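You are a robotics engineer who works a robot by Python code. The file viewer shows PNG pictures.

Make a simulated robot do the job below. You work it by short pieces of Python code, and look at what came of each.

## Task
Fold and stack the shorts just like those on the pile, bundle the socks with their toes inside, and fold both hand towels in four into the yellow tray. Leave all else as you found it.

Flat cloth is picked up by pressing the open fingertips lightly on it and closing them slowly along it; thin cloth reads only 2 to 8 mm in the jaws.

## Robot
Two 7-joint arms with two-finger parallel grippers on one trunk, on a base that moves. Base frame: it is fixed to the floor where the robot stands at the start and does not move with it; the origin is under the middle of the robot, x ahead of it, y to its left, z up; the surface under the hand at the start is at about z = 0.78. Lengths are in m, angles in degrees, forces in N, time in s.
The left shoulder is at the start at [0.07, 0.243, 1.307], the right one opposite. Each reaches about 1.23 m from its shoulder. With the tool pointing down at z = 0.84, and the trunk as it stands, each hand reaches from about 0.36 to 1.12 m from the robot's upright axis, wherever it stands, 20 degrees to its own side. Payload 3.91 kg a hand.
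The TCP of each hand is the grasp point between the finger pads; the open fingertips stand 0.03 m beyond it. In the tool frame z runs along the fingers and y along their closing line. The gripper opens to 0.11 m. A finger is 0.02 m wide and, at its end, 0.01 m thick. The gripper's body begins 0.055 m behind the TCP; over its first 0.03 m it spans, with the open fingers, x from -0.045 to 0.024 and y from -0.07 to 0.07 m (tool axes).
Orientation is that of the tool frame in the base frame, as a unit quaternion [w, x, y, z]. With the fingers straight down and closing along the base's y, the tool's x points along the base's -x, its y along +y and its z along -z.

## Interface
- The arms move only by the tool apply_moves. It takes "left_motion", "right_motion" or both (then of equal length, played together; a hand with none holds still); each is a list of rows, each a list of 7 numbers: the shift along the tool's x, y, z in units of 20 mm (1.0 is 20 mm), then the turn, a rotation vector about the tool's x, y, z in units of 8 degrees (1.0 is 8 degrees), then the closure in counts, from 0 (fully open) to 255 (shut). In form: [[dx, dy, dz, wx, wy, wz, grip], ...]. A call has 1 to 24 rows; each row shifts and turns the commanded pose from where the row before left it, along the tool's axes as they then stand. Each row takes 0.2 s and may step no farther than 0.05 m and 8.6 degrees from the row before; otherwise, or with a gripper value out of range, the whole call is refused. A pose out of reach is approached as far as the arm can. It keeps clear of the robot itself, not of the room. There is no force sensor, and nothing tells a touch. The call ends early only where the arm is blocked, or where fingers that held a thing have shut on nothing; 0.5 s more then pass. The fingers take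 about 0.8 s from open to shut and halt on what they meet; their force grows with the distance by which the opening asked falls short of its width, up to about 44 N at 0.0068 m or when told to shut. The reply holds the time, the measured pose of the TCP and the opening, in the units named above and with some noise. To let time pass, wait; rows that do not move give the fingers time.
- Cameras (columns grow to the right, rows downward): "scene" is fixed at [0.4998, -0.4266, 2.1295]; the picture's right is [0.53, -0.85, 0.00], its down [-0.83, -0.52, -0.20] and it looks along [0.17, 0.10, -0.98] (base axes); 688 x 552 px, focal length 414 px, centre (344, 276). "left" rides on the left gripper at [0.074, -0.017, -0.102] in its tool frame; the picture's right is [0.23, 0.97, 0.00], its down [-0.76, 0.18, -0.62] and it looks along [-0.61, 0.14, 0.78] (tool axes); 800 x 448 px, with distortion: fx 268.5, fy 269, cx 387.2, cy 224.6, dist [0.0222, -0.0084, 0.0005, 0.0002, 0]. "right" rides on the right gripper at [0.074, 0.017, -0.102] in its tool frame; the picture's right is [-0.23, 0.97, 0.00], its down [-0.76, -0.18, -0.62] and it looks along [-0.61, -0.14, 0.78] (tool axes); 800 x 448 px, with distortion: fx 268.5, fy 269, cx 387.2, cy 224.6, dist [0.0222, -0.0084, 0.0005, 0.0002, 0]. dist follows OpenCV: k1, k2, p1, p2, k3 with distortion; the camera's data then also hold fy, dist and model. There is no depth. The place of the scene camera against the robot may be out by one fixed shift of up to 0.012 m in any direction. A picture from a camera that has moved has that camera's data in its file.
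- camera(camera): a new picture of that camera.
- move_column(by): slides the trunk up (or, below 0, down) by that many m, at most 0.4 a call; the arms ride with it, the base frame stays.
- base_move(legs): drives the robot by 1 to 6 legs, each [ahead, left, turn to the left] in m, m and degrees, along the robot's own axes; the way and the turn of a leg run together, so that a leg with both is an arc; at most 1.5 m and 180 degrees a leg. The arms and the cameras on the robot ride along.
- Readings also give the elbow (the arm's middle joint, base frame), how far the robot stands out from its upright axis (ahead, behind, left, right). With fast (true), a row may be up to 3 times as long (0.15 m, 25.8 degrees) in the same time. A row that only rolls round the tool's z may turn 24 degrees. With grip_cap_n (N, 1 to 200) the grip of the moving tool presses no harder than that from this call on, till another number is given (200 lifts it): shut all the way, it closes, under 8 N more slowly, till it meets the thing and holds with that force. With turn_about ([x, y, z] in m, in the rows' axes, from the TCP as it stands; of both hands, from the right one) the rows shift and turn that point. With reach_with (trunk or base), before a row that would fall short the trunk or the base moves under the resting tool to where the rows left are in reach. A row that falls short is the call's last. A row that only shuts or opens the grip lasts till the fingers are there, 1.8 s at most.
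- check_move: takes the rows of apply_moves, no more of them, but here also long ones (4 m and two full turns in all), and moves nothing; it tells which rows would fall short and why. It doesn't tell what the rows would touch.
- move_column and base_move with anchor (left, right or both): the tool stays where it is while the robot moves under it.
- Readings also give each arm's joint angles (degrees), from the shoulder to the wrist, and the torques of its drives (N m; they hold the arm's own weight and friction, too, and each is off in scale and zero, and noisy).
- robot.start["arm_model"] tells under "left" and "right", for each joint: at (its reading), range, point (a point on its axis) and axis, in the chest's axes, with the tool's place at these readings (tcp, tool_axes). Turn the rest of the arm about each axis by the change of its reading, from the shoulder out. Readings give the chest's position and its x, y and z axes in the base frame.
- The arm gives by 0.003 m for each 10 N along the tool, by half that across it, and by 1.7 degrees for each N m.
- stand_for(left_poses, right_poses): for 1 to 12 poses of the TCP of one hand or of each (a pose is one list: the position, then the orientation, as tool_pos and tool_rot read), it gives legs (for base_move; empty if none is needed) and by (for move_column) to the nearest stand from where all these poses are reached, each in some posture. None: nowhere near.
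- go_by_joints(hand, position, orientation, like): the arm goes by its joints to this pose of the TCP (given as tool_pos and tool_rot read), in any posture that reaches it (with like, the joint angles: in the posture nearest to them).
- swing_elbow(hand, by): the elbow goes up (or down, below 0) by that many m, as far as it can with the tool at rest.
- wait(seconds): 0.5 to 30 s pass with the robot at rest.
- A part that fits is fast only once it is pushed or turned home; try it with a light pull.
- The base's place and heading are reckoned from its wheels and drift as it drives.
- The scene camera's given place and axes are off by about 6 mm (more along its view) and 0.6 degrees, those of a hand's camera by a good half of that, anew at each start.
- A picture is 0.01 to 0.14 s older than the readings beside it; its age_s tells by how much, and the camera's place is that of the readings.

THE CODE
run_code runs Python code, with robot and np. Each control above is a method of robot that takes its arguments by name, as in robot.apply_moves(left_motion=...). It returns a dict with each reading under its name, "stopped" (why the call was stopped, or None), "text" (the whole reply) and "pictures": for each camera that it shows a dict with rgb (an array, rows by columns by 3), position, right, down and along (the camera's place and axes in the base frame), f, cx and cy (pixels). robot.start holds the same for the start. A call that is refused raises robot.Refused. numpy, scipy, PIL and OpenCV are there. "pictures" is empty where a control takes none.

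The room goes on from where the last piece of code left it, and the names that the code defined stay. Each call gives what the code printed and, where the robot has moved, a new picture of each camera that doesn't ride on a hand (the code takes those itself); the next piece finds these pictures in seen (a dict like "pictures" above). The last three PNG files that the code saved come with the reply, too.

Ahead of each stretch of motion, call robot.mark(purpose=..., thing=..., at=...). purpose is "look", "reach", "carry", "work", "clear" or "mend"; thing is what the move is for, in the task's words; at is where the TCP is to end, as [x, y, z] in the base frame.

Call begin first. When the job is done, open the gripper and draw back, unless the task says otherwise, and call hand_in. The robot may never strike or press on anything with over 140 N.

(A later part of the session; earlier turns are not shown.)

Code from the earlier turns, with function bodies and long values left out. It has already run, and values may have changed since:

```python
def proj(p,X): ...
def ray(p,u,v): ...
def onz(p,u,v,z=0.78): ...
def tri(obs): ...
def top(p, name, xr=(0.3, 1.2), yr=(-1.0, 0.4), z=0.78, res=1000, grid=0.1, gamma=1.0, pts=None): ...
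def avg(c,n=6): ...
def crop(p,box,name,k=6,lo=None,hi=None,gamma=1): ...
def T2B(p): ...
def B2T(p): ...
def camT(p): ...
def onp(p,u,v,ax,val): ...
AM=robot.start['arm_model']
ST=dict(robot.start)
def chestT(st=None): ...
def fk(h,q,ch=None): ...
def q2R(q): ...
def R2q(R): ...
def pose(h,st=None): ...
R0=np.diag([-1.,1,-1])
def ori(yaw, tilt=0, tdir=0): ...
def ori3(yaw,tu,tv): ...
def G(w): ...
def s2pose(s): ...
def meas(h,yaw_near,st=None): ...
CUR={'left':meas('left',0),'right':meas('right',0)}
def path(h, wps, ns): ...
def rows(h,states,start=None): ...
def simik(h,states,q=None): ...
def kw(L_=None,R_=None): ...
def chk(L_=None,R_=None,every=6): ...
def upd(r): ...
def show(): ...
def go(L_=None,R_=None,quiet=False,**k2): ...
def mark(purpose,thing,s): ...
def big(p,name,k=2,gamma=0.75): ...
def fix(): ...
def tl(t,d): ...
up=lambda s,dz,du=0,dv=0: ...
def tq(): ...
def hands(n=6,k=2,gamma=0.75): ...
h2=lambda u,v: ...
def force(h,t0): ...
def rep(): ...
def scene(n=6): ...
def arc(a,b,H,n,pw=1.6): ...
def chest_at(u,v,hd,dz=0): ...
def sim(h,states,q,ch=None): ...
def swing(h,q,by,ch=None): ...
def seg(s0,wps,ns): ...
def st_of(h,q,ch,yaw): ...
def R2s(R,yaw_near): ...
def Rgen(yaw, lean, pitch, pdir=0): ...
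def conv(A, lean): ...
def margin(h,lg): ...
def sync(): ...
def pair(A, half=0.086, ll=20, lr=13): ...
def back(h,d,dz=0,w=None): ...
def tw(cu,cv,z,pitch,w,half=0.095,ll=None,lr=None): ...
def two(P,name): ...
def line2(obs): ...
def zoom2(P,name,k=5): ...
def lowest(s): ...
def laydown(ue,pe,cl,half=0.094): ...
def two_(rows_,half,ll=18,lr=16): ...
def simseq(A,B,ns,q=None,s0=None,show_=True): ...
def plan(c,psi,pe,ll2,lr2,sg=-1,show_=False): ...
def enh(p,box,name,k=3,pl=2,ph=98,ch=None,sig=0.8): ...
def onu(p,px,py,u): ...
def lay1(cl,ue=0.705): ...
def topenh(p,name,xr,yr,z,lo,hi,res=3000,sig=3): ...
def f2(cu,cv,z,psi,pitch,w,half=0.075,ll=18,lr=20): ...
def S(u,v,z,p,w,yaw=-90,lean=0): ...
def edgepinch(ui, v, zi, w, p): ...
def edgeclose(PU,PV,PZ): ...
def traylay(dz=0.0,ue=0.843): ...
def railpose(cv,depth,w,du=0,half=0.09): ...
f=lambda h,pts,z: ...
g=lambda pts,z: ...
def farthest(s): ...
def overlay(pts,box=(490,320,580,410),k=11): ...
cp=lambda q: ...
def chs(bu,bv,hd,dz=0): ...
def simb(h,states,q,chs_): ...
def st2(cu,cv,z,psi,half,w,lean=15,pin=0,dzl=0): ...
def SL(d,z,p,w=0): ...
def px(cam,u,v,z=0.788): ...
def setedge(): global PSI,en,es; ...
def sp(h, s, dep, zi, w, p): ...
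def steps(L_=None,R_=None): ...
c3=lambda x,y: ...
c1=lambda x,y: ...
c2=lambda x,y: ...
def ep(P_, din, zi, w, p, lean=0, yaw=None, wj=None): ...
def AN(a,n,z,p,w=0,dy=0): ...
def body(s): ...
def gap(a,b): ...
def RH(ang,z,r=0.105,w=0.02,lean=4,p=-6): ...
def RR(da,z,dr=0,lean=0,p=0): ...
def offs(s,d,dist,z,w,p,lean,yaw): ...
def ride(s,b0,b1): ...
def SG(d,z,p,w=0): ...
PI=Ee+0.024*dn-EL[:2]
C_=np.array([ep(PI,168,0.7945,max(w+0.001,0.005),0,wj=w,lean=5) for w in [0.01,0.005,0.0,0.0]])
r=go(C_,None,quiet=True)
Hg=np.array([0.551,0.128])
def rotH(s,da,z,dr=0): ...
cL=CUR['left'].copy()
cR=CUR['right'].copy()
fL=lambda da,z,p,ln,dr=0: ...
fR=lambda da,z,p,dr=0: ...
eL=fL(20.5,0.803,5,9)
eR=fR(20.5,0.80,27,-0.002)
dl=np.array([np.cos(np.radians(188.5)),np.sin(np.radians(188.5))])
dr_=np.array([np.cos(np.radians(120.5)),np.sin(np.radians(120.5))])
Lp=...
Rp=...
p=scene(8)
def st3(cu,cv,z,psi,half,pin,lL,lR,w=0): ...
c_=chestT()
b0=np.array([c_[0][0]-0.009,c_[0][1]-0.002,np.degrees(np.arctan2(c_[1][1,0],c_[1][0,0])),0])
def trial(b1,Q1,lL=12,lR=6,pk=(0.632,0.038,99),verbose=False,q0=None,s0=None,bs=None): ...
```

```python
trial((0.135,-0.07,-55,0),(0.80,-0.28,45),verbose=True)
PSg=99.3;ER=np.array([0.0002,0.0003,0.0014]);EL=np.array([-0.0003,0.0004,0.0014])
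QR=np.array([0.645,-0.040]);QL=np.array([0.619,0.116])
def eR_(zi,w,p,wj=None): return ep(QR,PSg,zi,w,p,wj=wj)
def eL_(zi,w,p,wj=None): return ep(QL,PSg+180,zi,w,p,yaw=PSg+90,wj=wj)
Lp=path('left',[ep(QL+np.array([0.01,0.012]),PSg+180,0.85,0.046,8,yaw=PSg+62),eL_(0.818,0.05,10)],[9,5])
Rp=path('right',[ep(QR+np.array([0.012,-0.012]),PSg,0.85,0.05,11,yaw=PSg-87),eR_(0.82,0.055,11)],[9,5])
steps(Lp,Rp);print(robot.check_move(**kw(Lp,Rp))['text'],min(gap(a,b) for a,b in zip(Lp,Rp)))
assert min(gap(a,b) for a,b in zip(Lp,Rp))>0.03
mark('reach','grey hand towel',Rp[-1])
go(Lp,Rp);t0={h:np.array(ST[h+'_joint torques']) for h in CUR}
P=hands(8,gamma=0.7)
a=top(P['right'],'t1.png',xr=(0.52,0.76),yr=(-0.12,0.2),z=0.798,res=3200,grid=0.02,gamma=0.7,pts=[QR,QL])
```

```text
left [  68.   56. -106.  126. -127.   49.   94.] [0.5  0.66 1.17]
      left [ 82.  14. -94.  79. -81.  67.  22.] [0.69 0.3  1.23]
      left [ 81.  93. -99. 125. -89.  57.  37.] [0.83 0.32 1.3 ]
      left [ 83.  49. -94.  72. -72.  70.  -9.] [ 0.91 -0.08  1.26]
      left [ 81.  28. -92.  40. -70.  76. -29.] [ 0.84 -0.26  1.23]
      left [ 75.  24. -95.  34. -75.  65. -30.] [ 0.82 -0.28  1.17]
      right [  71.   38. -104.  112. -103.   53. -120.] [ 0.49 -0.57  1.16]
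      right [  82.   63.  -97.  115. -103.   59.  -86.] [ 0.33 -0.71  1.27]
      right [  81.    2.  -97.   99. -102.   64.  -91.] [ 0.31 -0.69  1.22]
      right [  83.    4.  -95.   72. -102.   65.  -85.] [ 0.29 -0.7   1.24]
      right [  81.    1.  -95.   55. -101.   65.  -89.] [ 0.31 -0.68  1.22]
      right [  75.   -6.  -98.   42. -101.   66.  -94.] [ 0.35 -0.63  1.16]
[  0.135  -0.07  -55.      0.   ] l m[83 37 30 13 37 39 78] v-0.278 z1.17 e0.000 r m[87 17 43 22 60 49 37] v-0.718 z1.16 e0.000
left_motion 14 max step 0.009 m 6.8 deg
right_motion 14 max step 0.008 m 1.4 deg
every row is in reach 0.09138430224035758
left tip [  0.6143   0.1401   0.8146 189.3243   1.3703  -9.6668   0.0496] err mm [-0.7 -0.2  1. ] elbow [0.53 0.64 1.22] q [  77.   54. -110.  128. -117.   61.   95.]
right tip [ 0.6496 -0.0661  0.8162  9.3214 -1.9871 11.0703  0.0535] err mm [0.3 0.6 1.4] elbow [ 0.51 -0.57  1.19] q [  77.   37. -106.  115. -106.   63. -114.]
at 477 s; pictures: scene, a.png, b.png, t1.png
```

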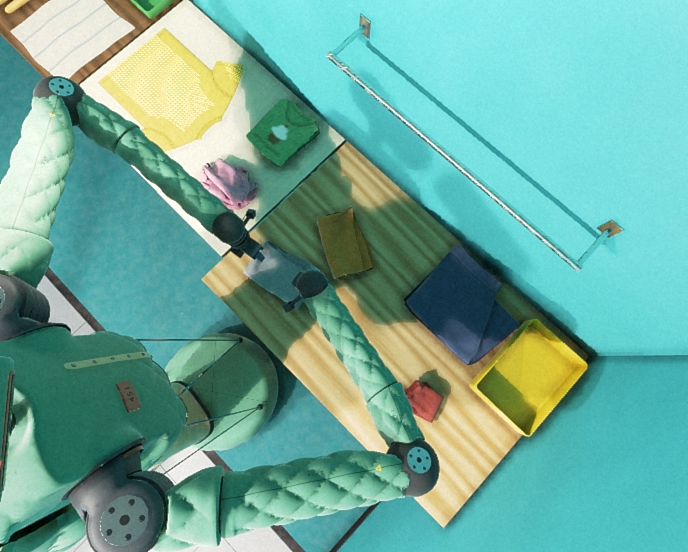

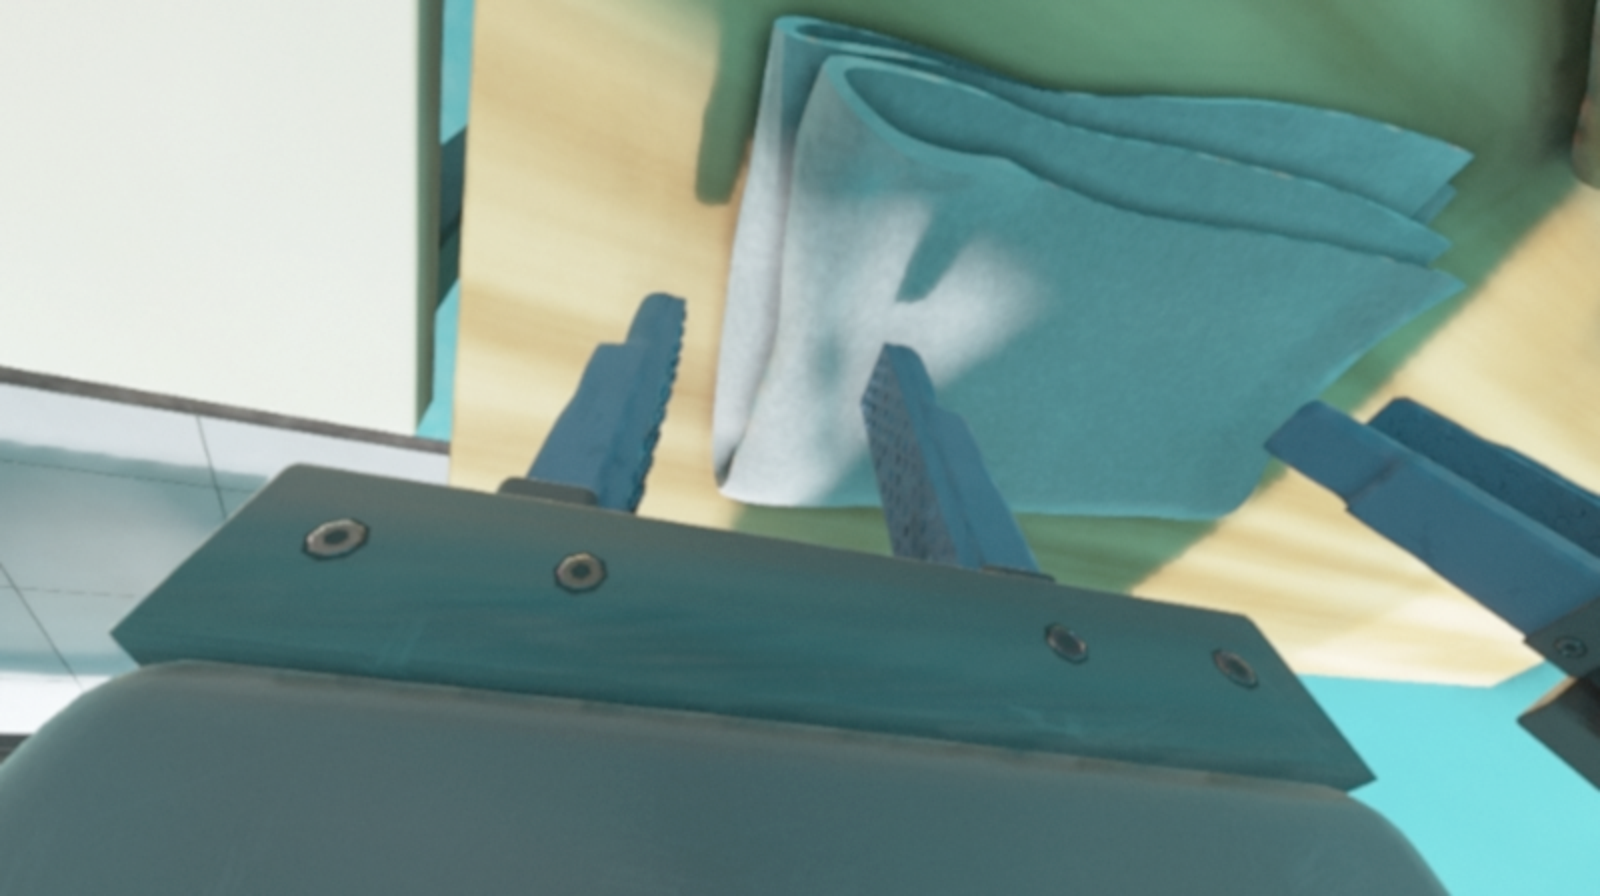

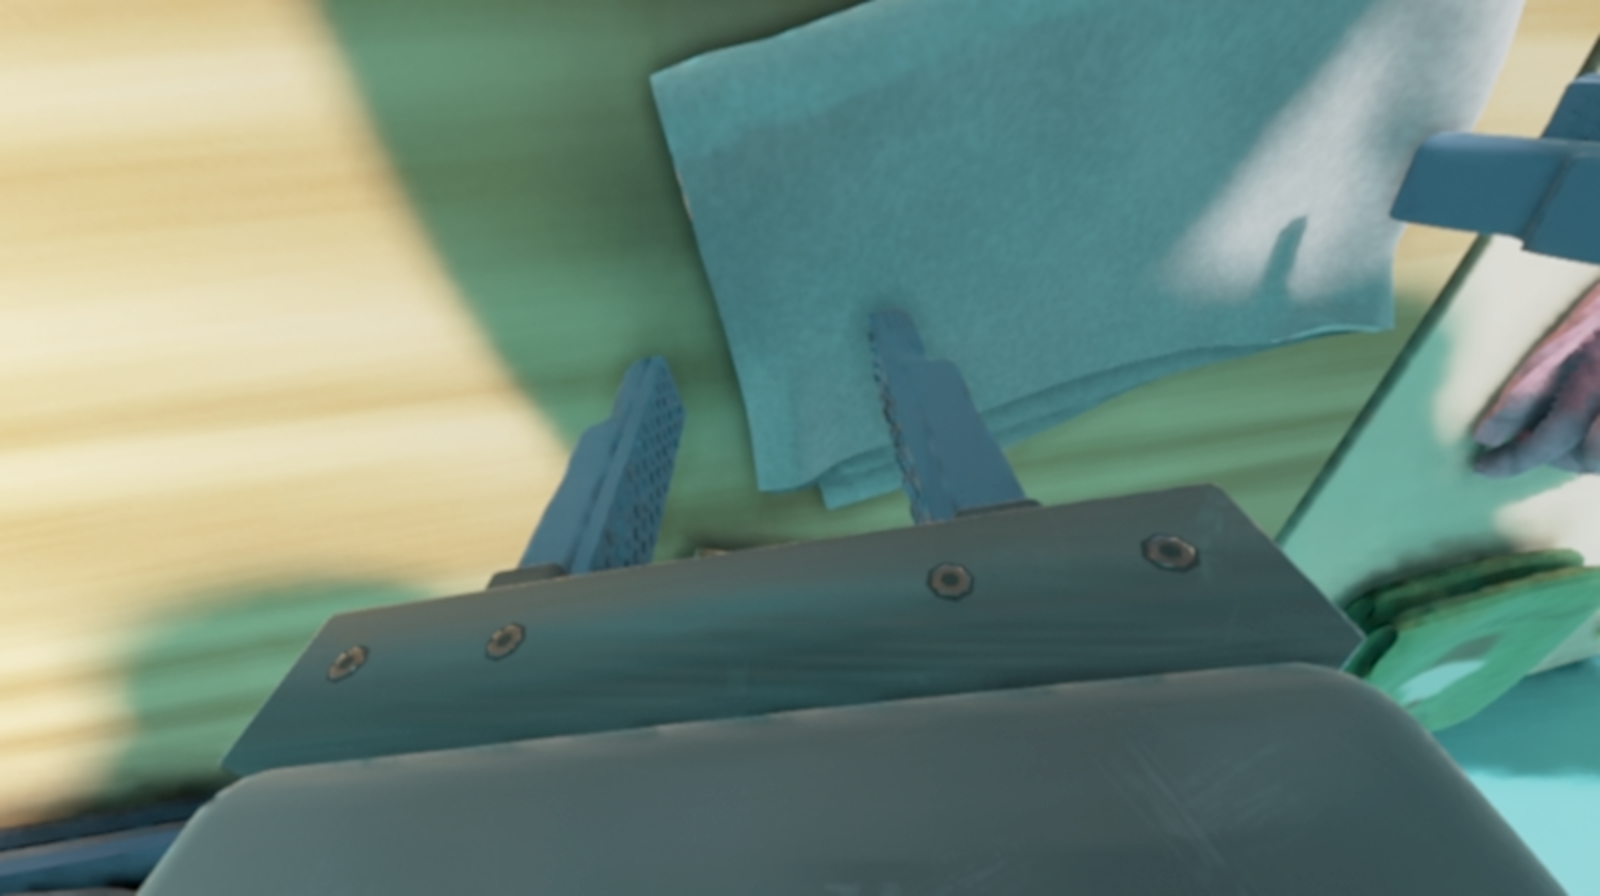

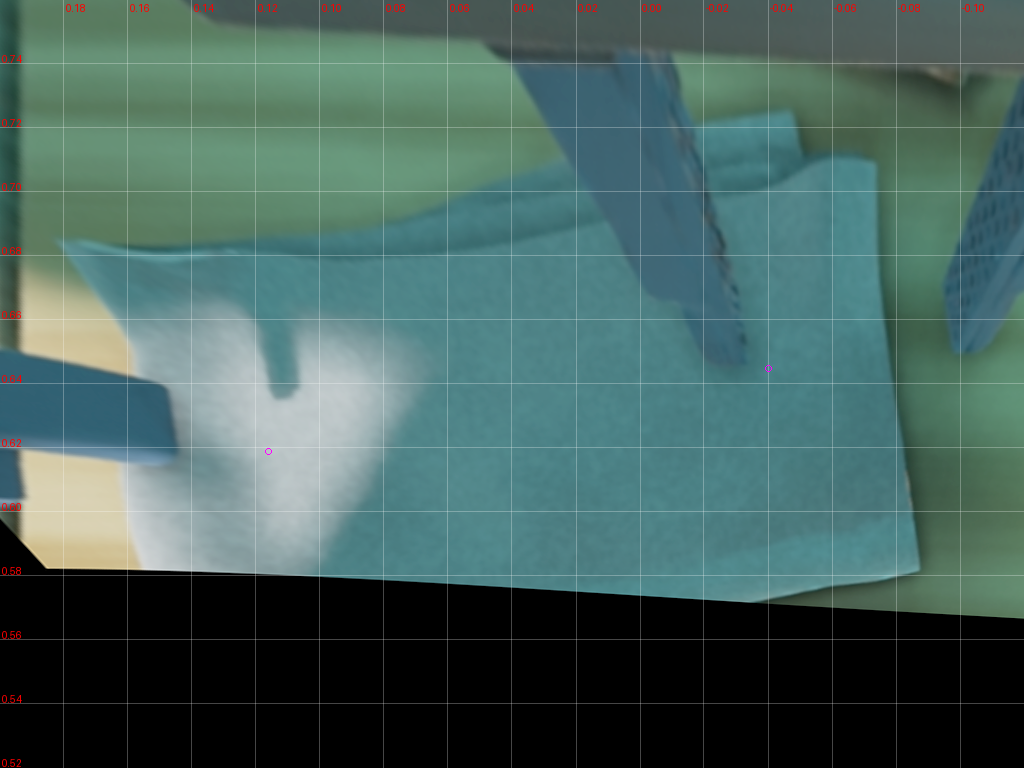

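```python
top(P['left'],'t1.png',xr=(0.52,0.76),yr=(-0.12,0.2),z=0.80,res=3200,grid=0.02,gamma=0.7,pts=[QR,QL])
QL=np.array([0.620,0.111])
go(path('left',[eL_(0.80,0.052,10),eL_(0.7905,0.052,10)],[3,3]),path('right',[eR_(0.80,0.055,10.5),eR_(0.7905,0.055,10.5)],[3,3]),quiet=True);rep()
P=hands(8,gamma=0.7)
```

```text
left cmd z 0.7860 meas z 0.7879 err [-0.7 -0.1  1.9] F [ 0.8 -0.1  3.3] w 0.0524
right cmd z 0.7855 meas z 0.7880 err [-0.1  0.1  2.6] F [0.3 1.3 2.9] w 0.0535
at 478 s; pictures: scene, t1.png, a.png, b.png
```

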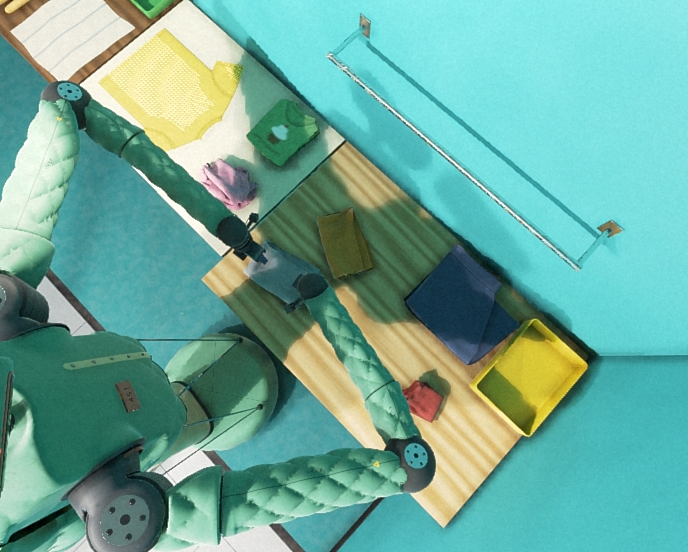

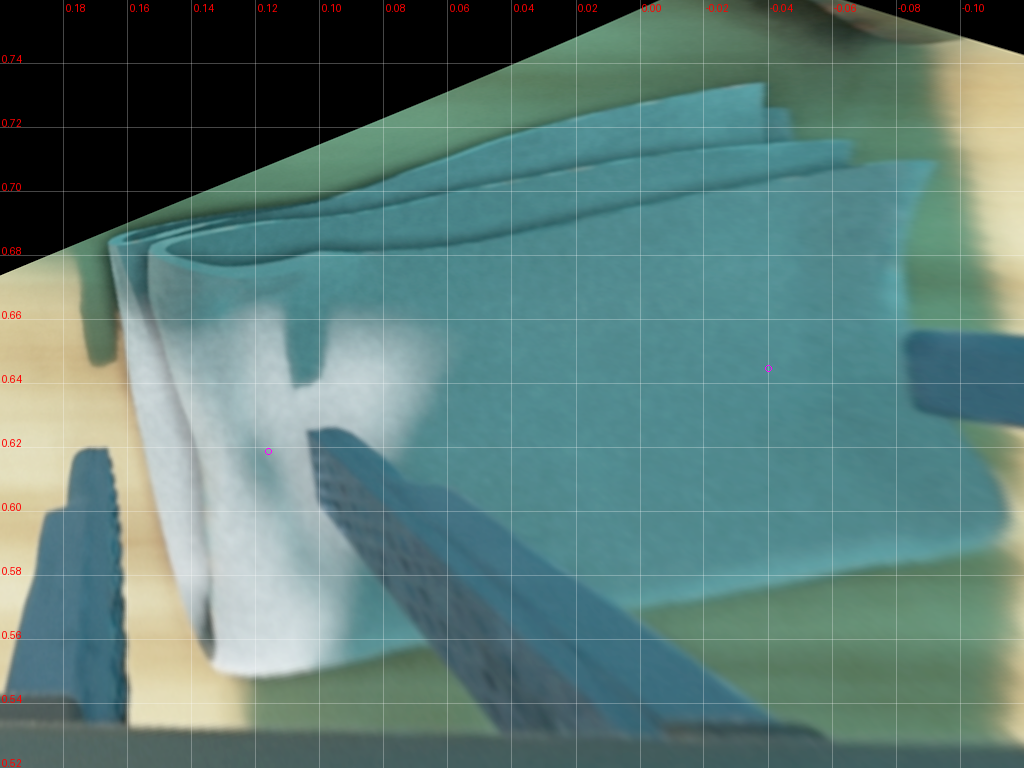

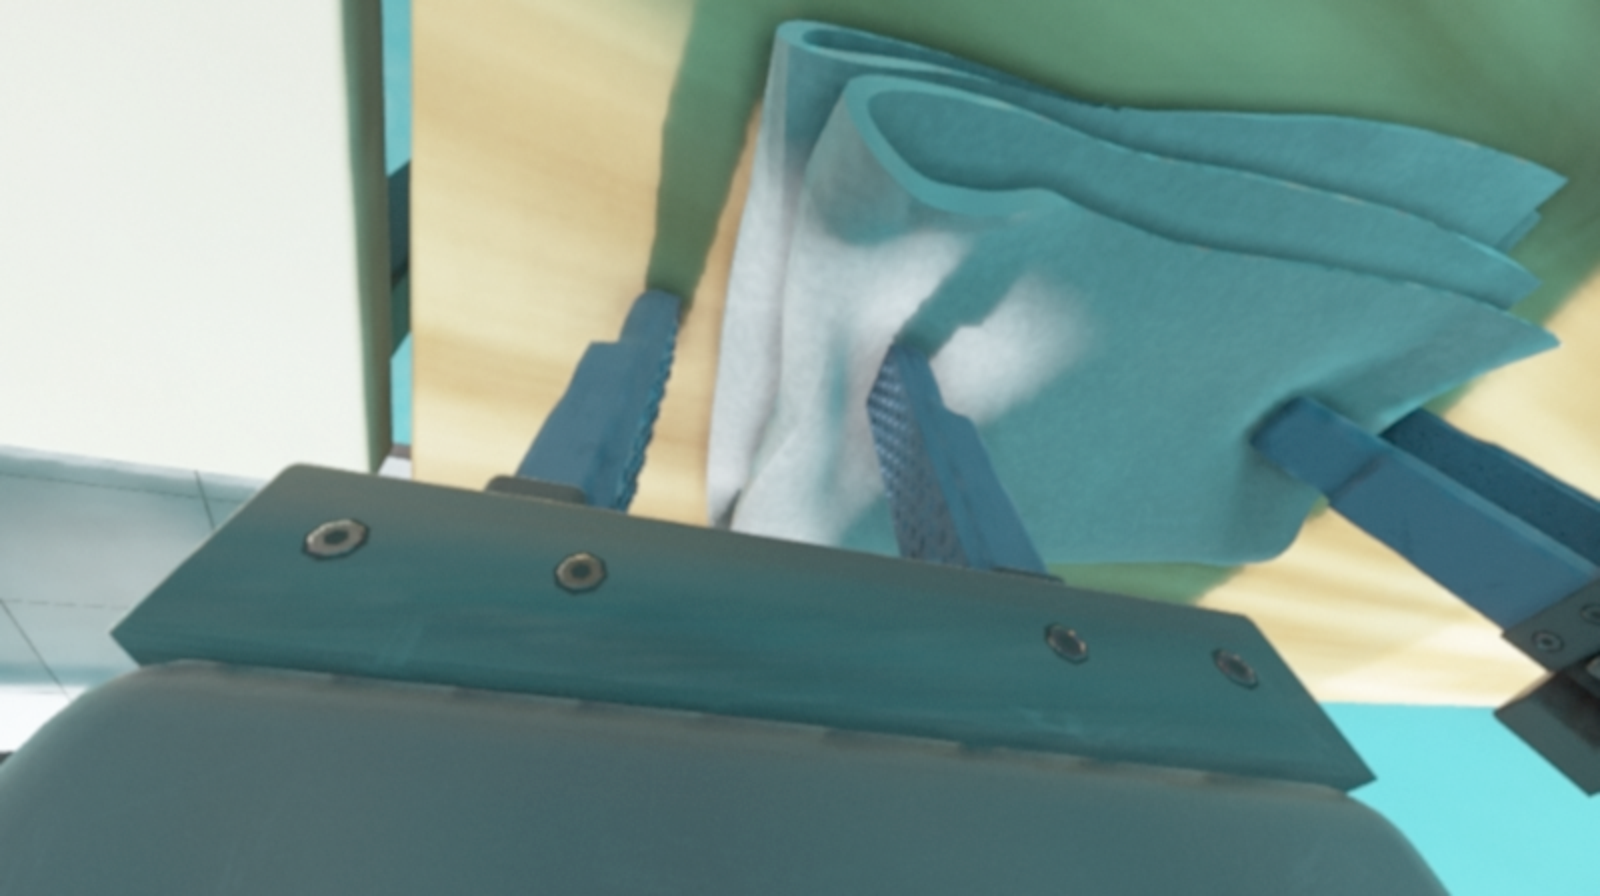

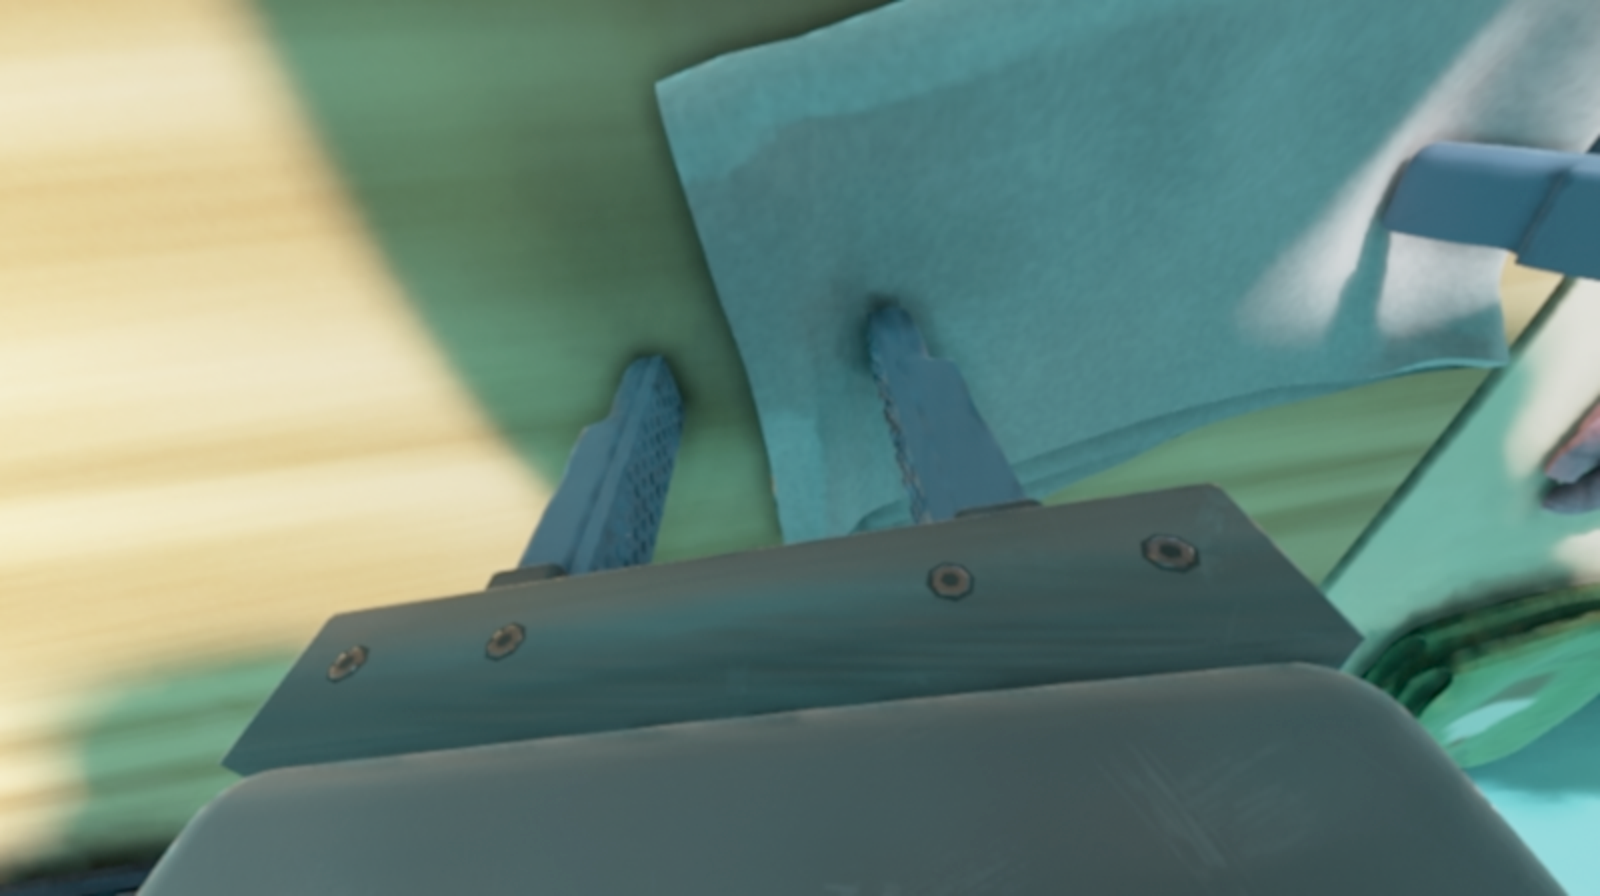

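```python
ws=[0.048,0.044,0.04,0.035,0.03,0.025,0.02,0.016,0.012,0.008,0.004,0.0];ps=[11.3,12.4,13.5,15,17,19.5,21,22,22,22,22,22]
CL=np.array([eL_(0.7902,max(w+0.002,0.01),p_,wj=w) for w,p_ in zip(ws,ps)]);CR=np.array([eR_(0.7898,max(w+0.002,0.01),p_,wj=w) for w,p_ in zip(ws,ps)])
print(min(gap(a,b) for a,b in zip(CL,CR)))
r=go(CL,CR,quiet=True);rep()
P=hands(8,gamma=0.7)
```

```text
0.096413433345137
left cmd z 0.7883 meas z 0.7907 err [-0.6  1.6  2.4] F [0.7 0.3 5.2] w 0.0115
right cmd z 0.7879 meas z 0.7917 err [0.1 0.2 3.8] F [2.3 2.  4.4] w 0.0095
at 481 s; pictures: scene, a.png, b.png
```

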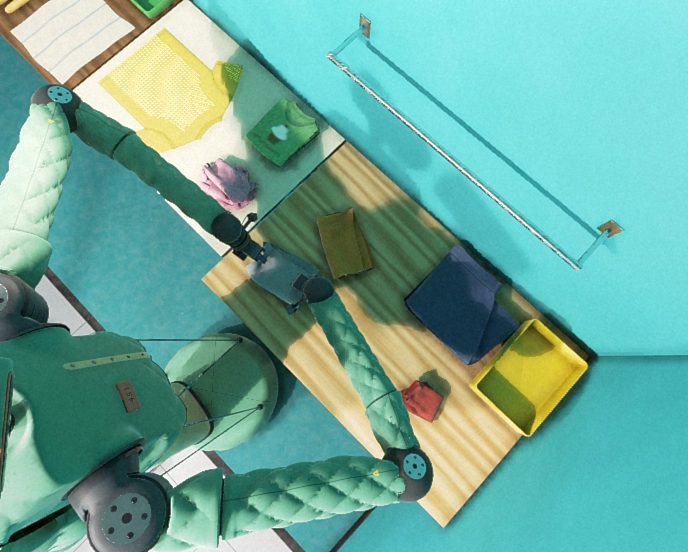

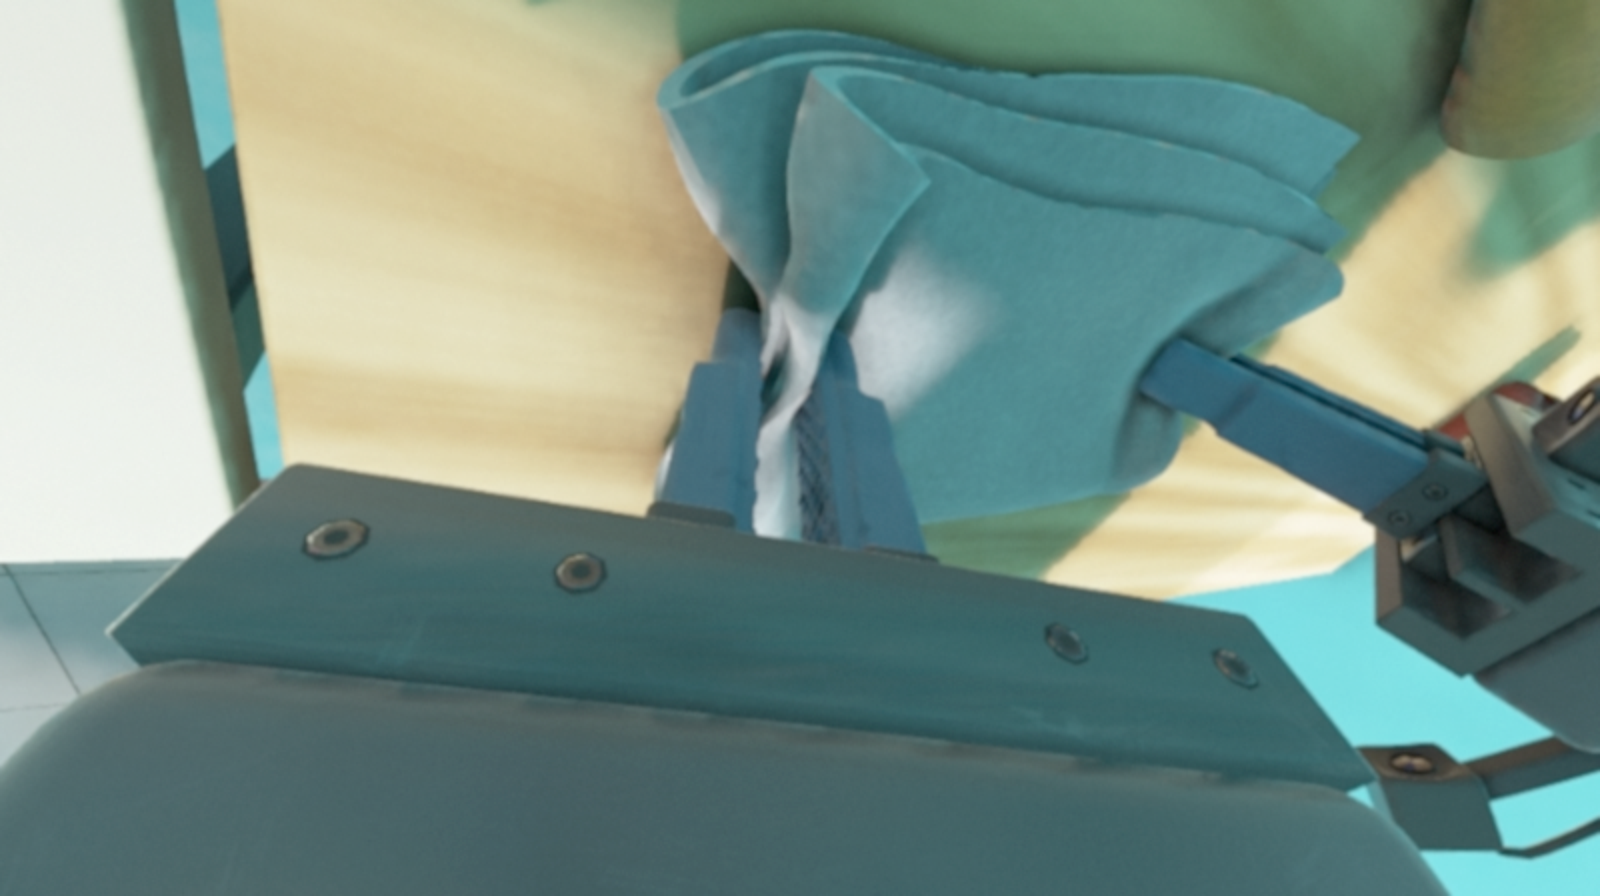

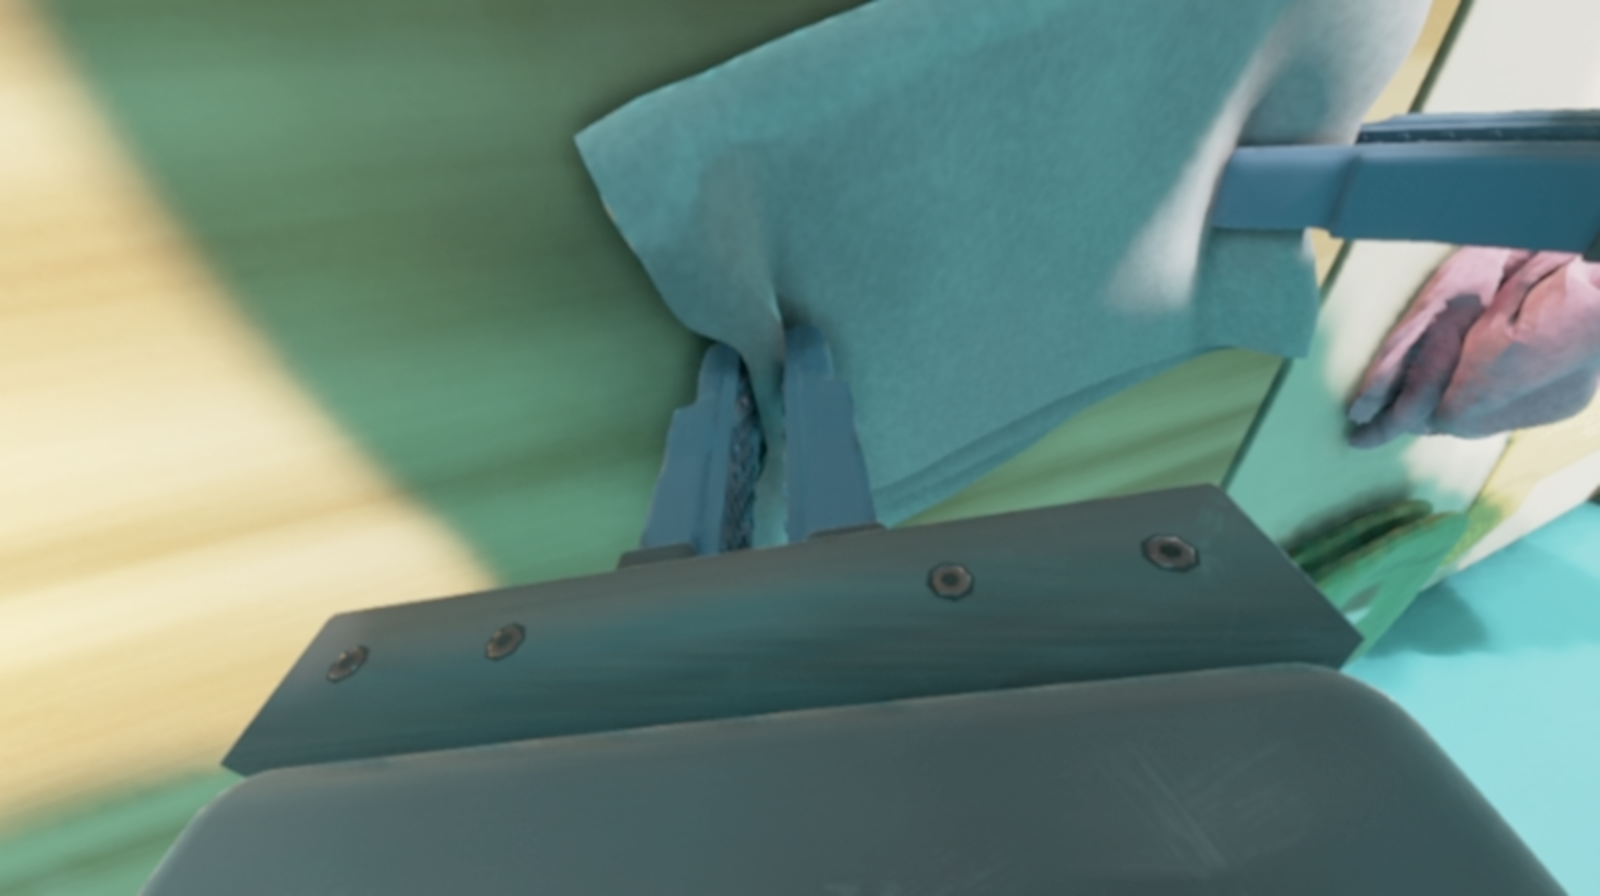

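```python
cen=(CUR['left'][:2]+CUR['right'][:2])/2;hf=np.linalg.norm(CUR['left'][:2]-CUR['right'][:2])/2;print(cen,hf)
W=[st3(*cen,0.815,PSg,hf-0.005,21,0,0),st3(cen[0]+0.005,cen[1]-0.005,0.87,PSg-2,0.07,20,1,0)]
Lp=path('left',[w[0] for w in W],[3,4]);Rp=path('right',[w[1] for w in W],[3,4]);print(min(gap(a,b) for a,b in zip(Lp,Rp)))
mark('carry','grey hand towel',st3(0.935,-0.742,0.808,0,0.08,8,12,6)[1])
go(Lp,Rp)
P=hands(8,gamma=0.7);p=scene(6);crop(p,(220,200,370,330),'c.png',8,gamma=0.7);
```

```text
[0.6325 0.0355] 0.08116368524740203
0.06675847779193947
left tip [  0.6284   0.1003   0.8707 187.4281   3.1309 -19.4511   0.0101] err mm [-0.2  0.3  0.7] elbow [0.52 0.64 1.23] q [  79.   55. -107.  129. -114.   54.   92.]
right tip [ 0.6465 -0.0388  0.8716  7.3119 -2.7145 19.865   0.0092] err mm [0.1 0.1 1.6] elbow [ 0.5  -0.58  1.2 ] q [  78.   38. -102.  118. -100.   59. -114.]
at 483 s; pictures: scene, a.png, b.png, c.png
```

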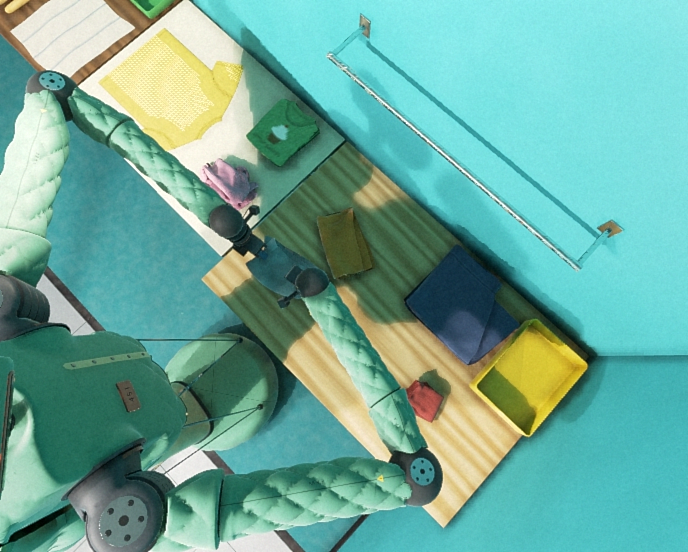

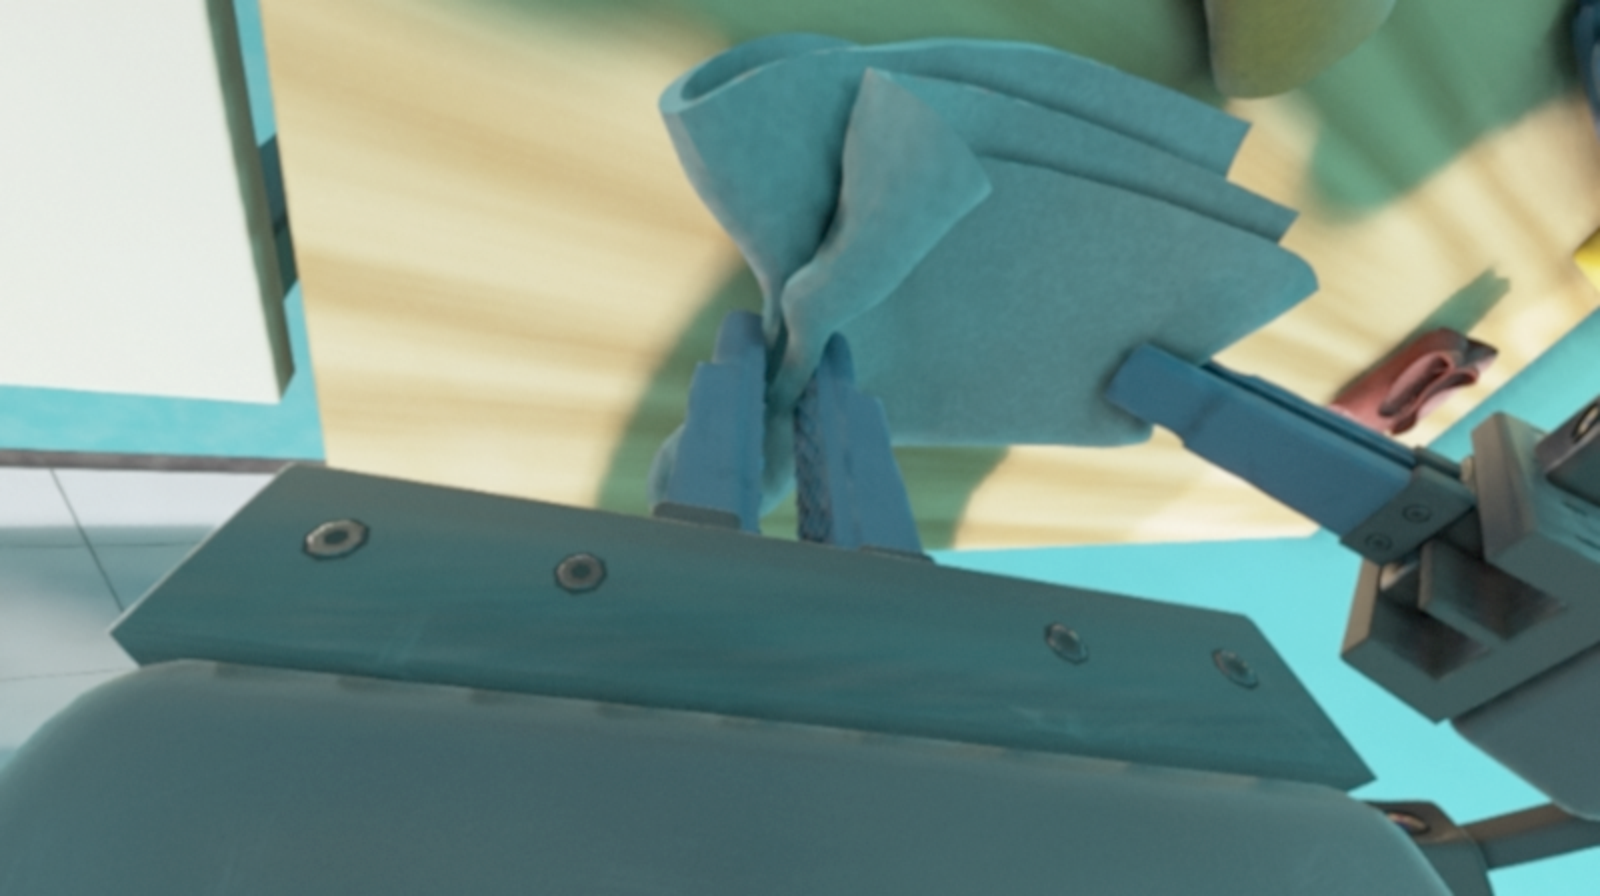

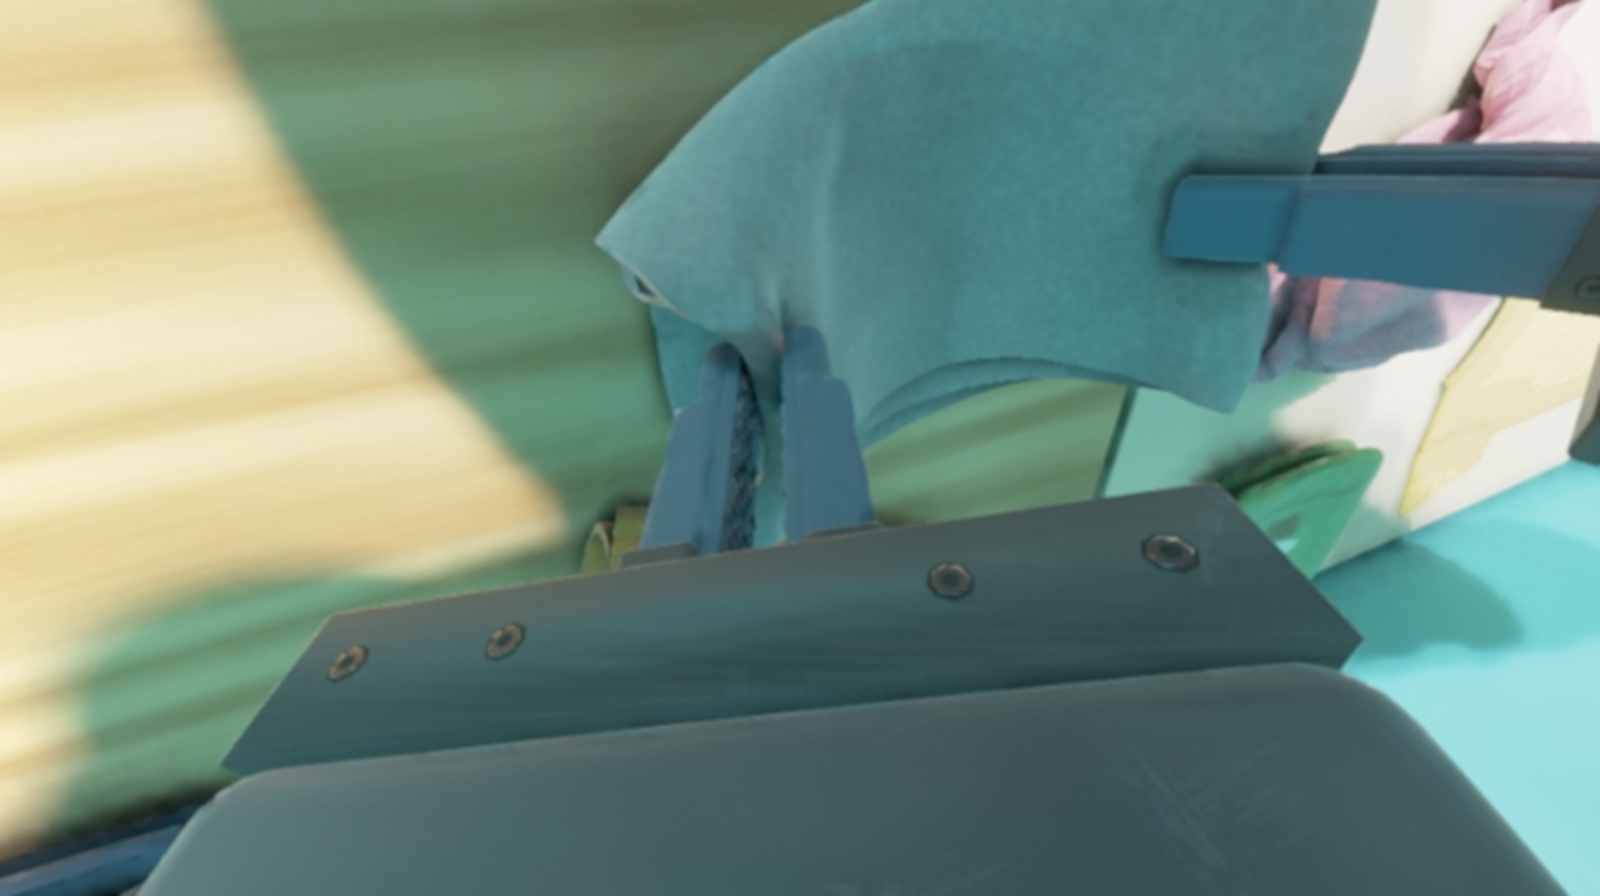

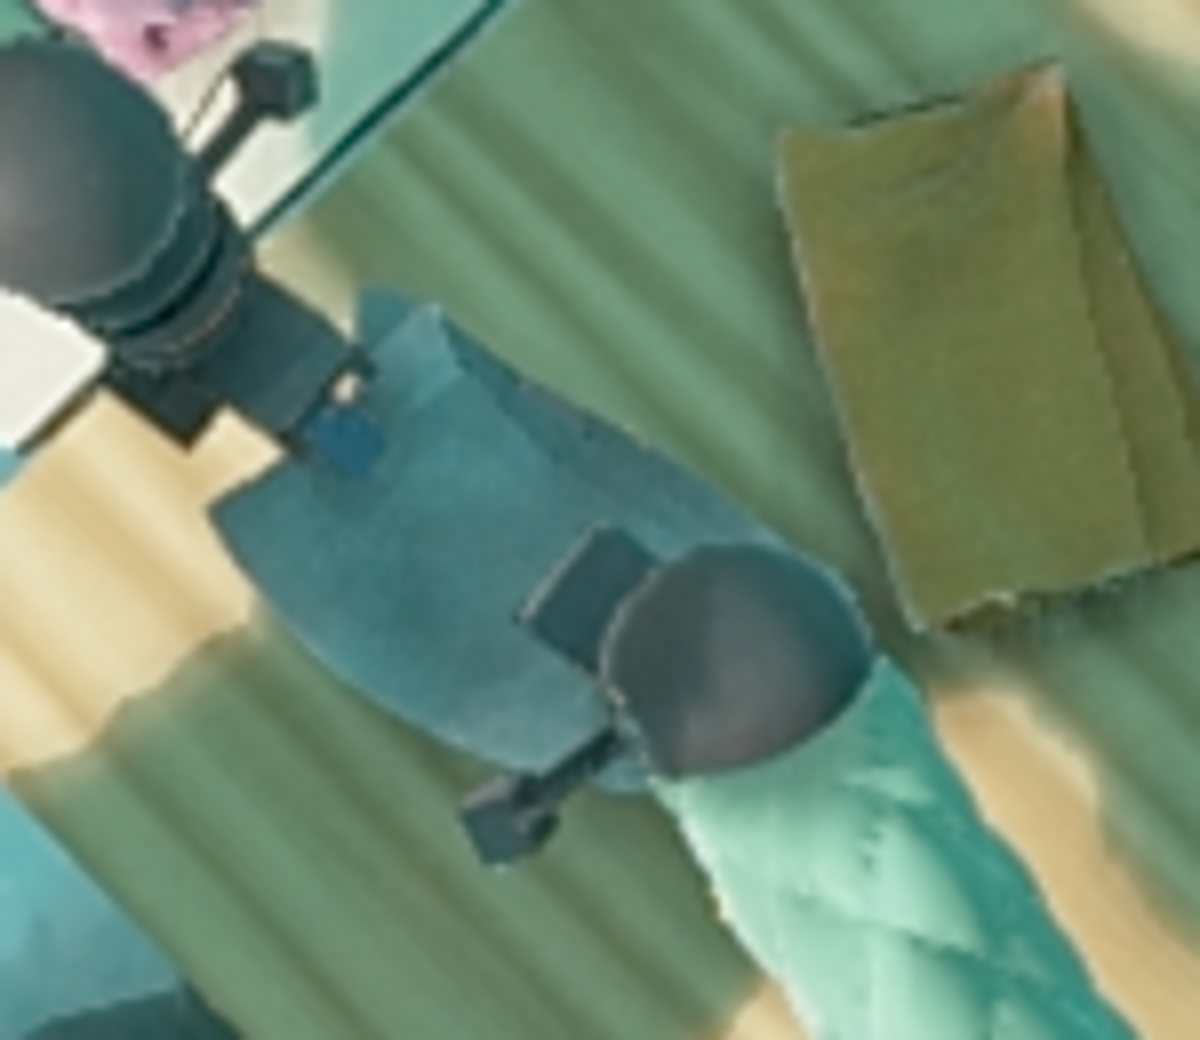

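```python
PR=camT(avg('right',16));PL=camT(avg('left',16))
crop(PR,(280,100,460,280),'c.png',7,gamma=0.6)
crop(PL,(500,10,700,230),'d.png',6,gamma=0.6)
for z in(0.783,0.81,0.83): print(z,onz(PR,652/2,312/2,z).round(3),onz(PR,674/2,408/2,z).round(3))
print('L3 corner ray',[onz(PL,1251/2,124/2,z).round(3) for z in(0.82,0.84,0.86)])
```

```text
0.783 [ 0.656 -0.062  0.783] [ 0.702 -0.063  0.783]
0.81 [ 0.646 -0.064  0.81 ] [ 0.686 -0.065  0.81 ]
0.83 [ 0.639 -0.065  0.83 ] [ 0.675 -0.066  0.83 ]
L3 corner ray [array([ 0.739, -0.091,  0.82 ]), array([ 0.733, -0.06 ,  0.84 ]), array([ 0.728, -0.029,  0.86 ])]
at 483 s; pictures: c.png, d.png
```

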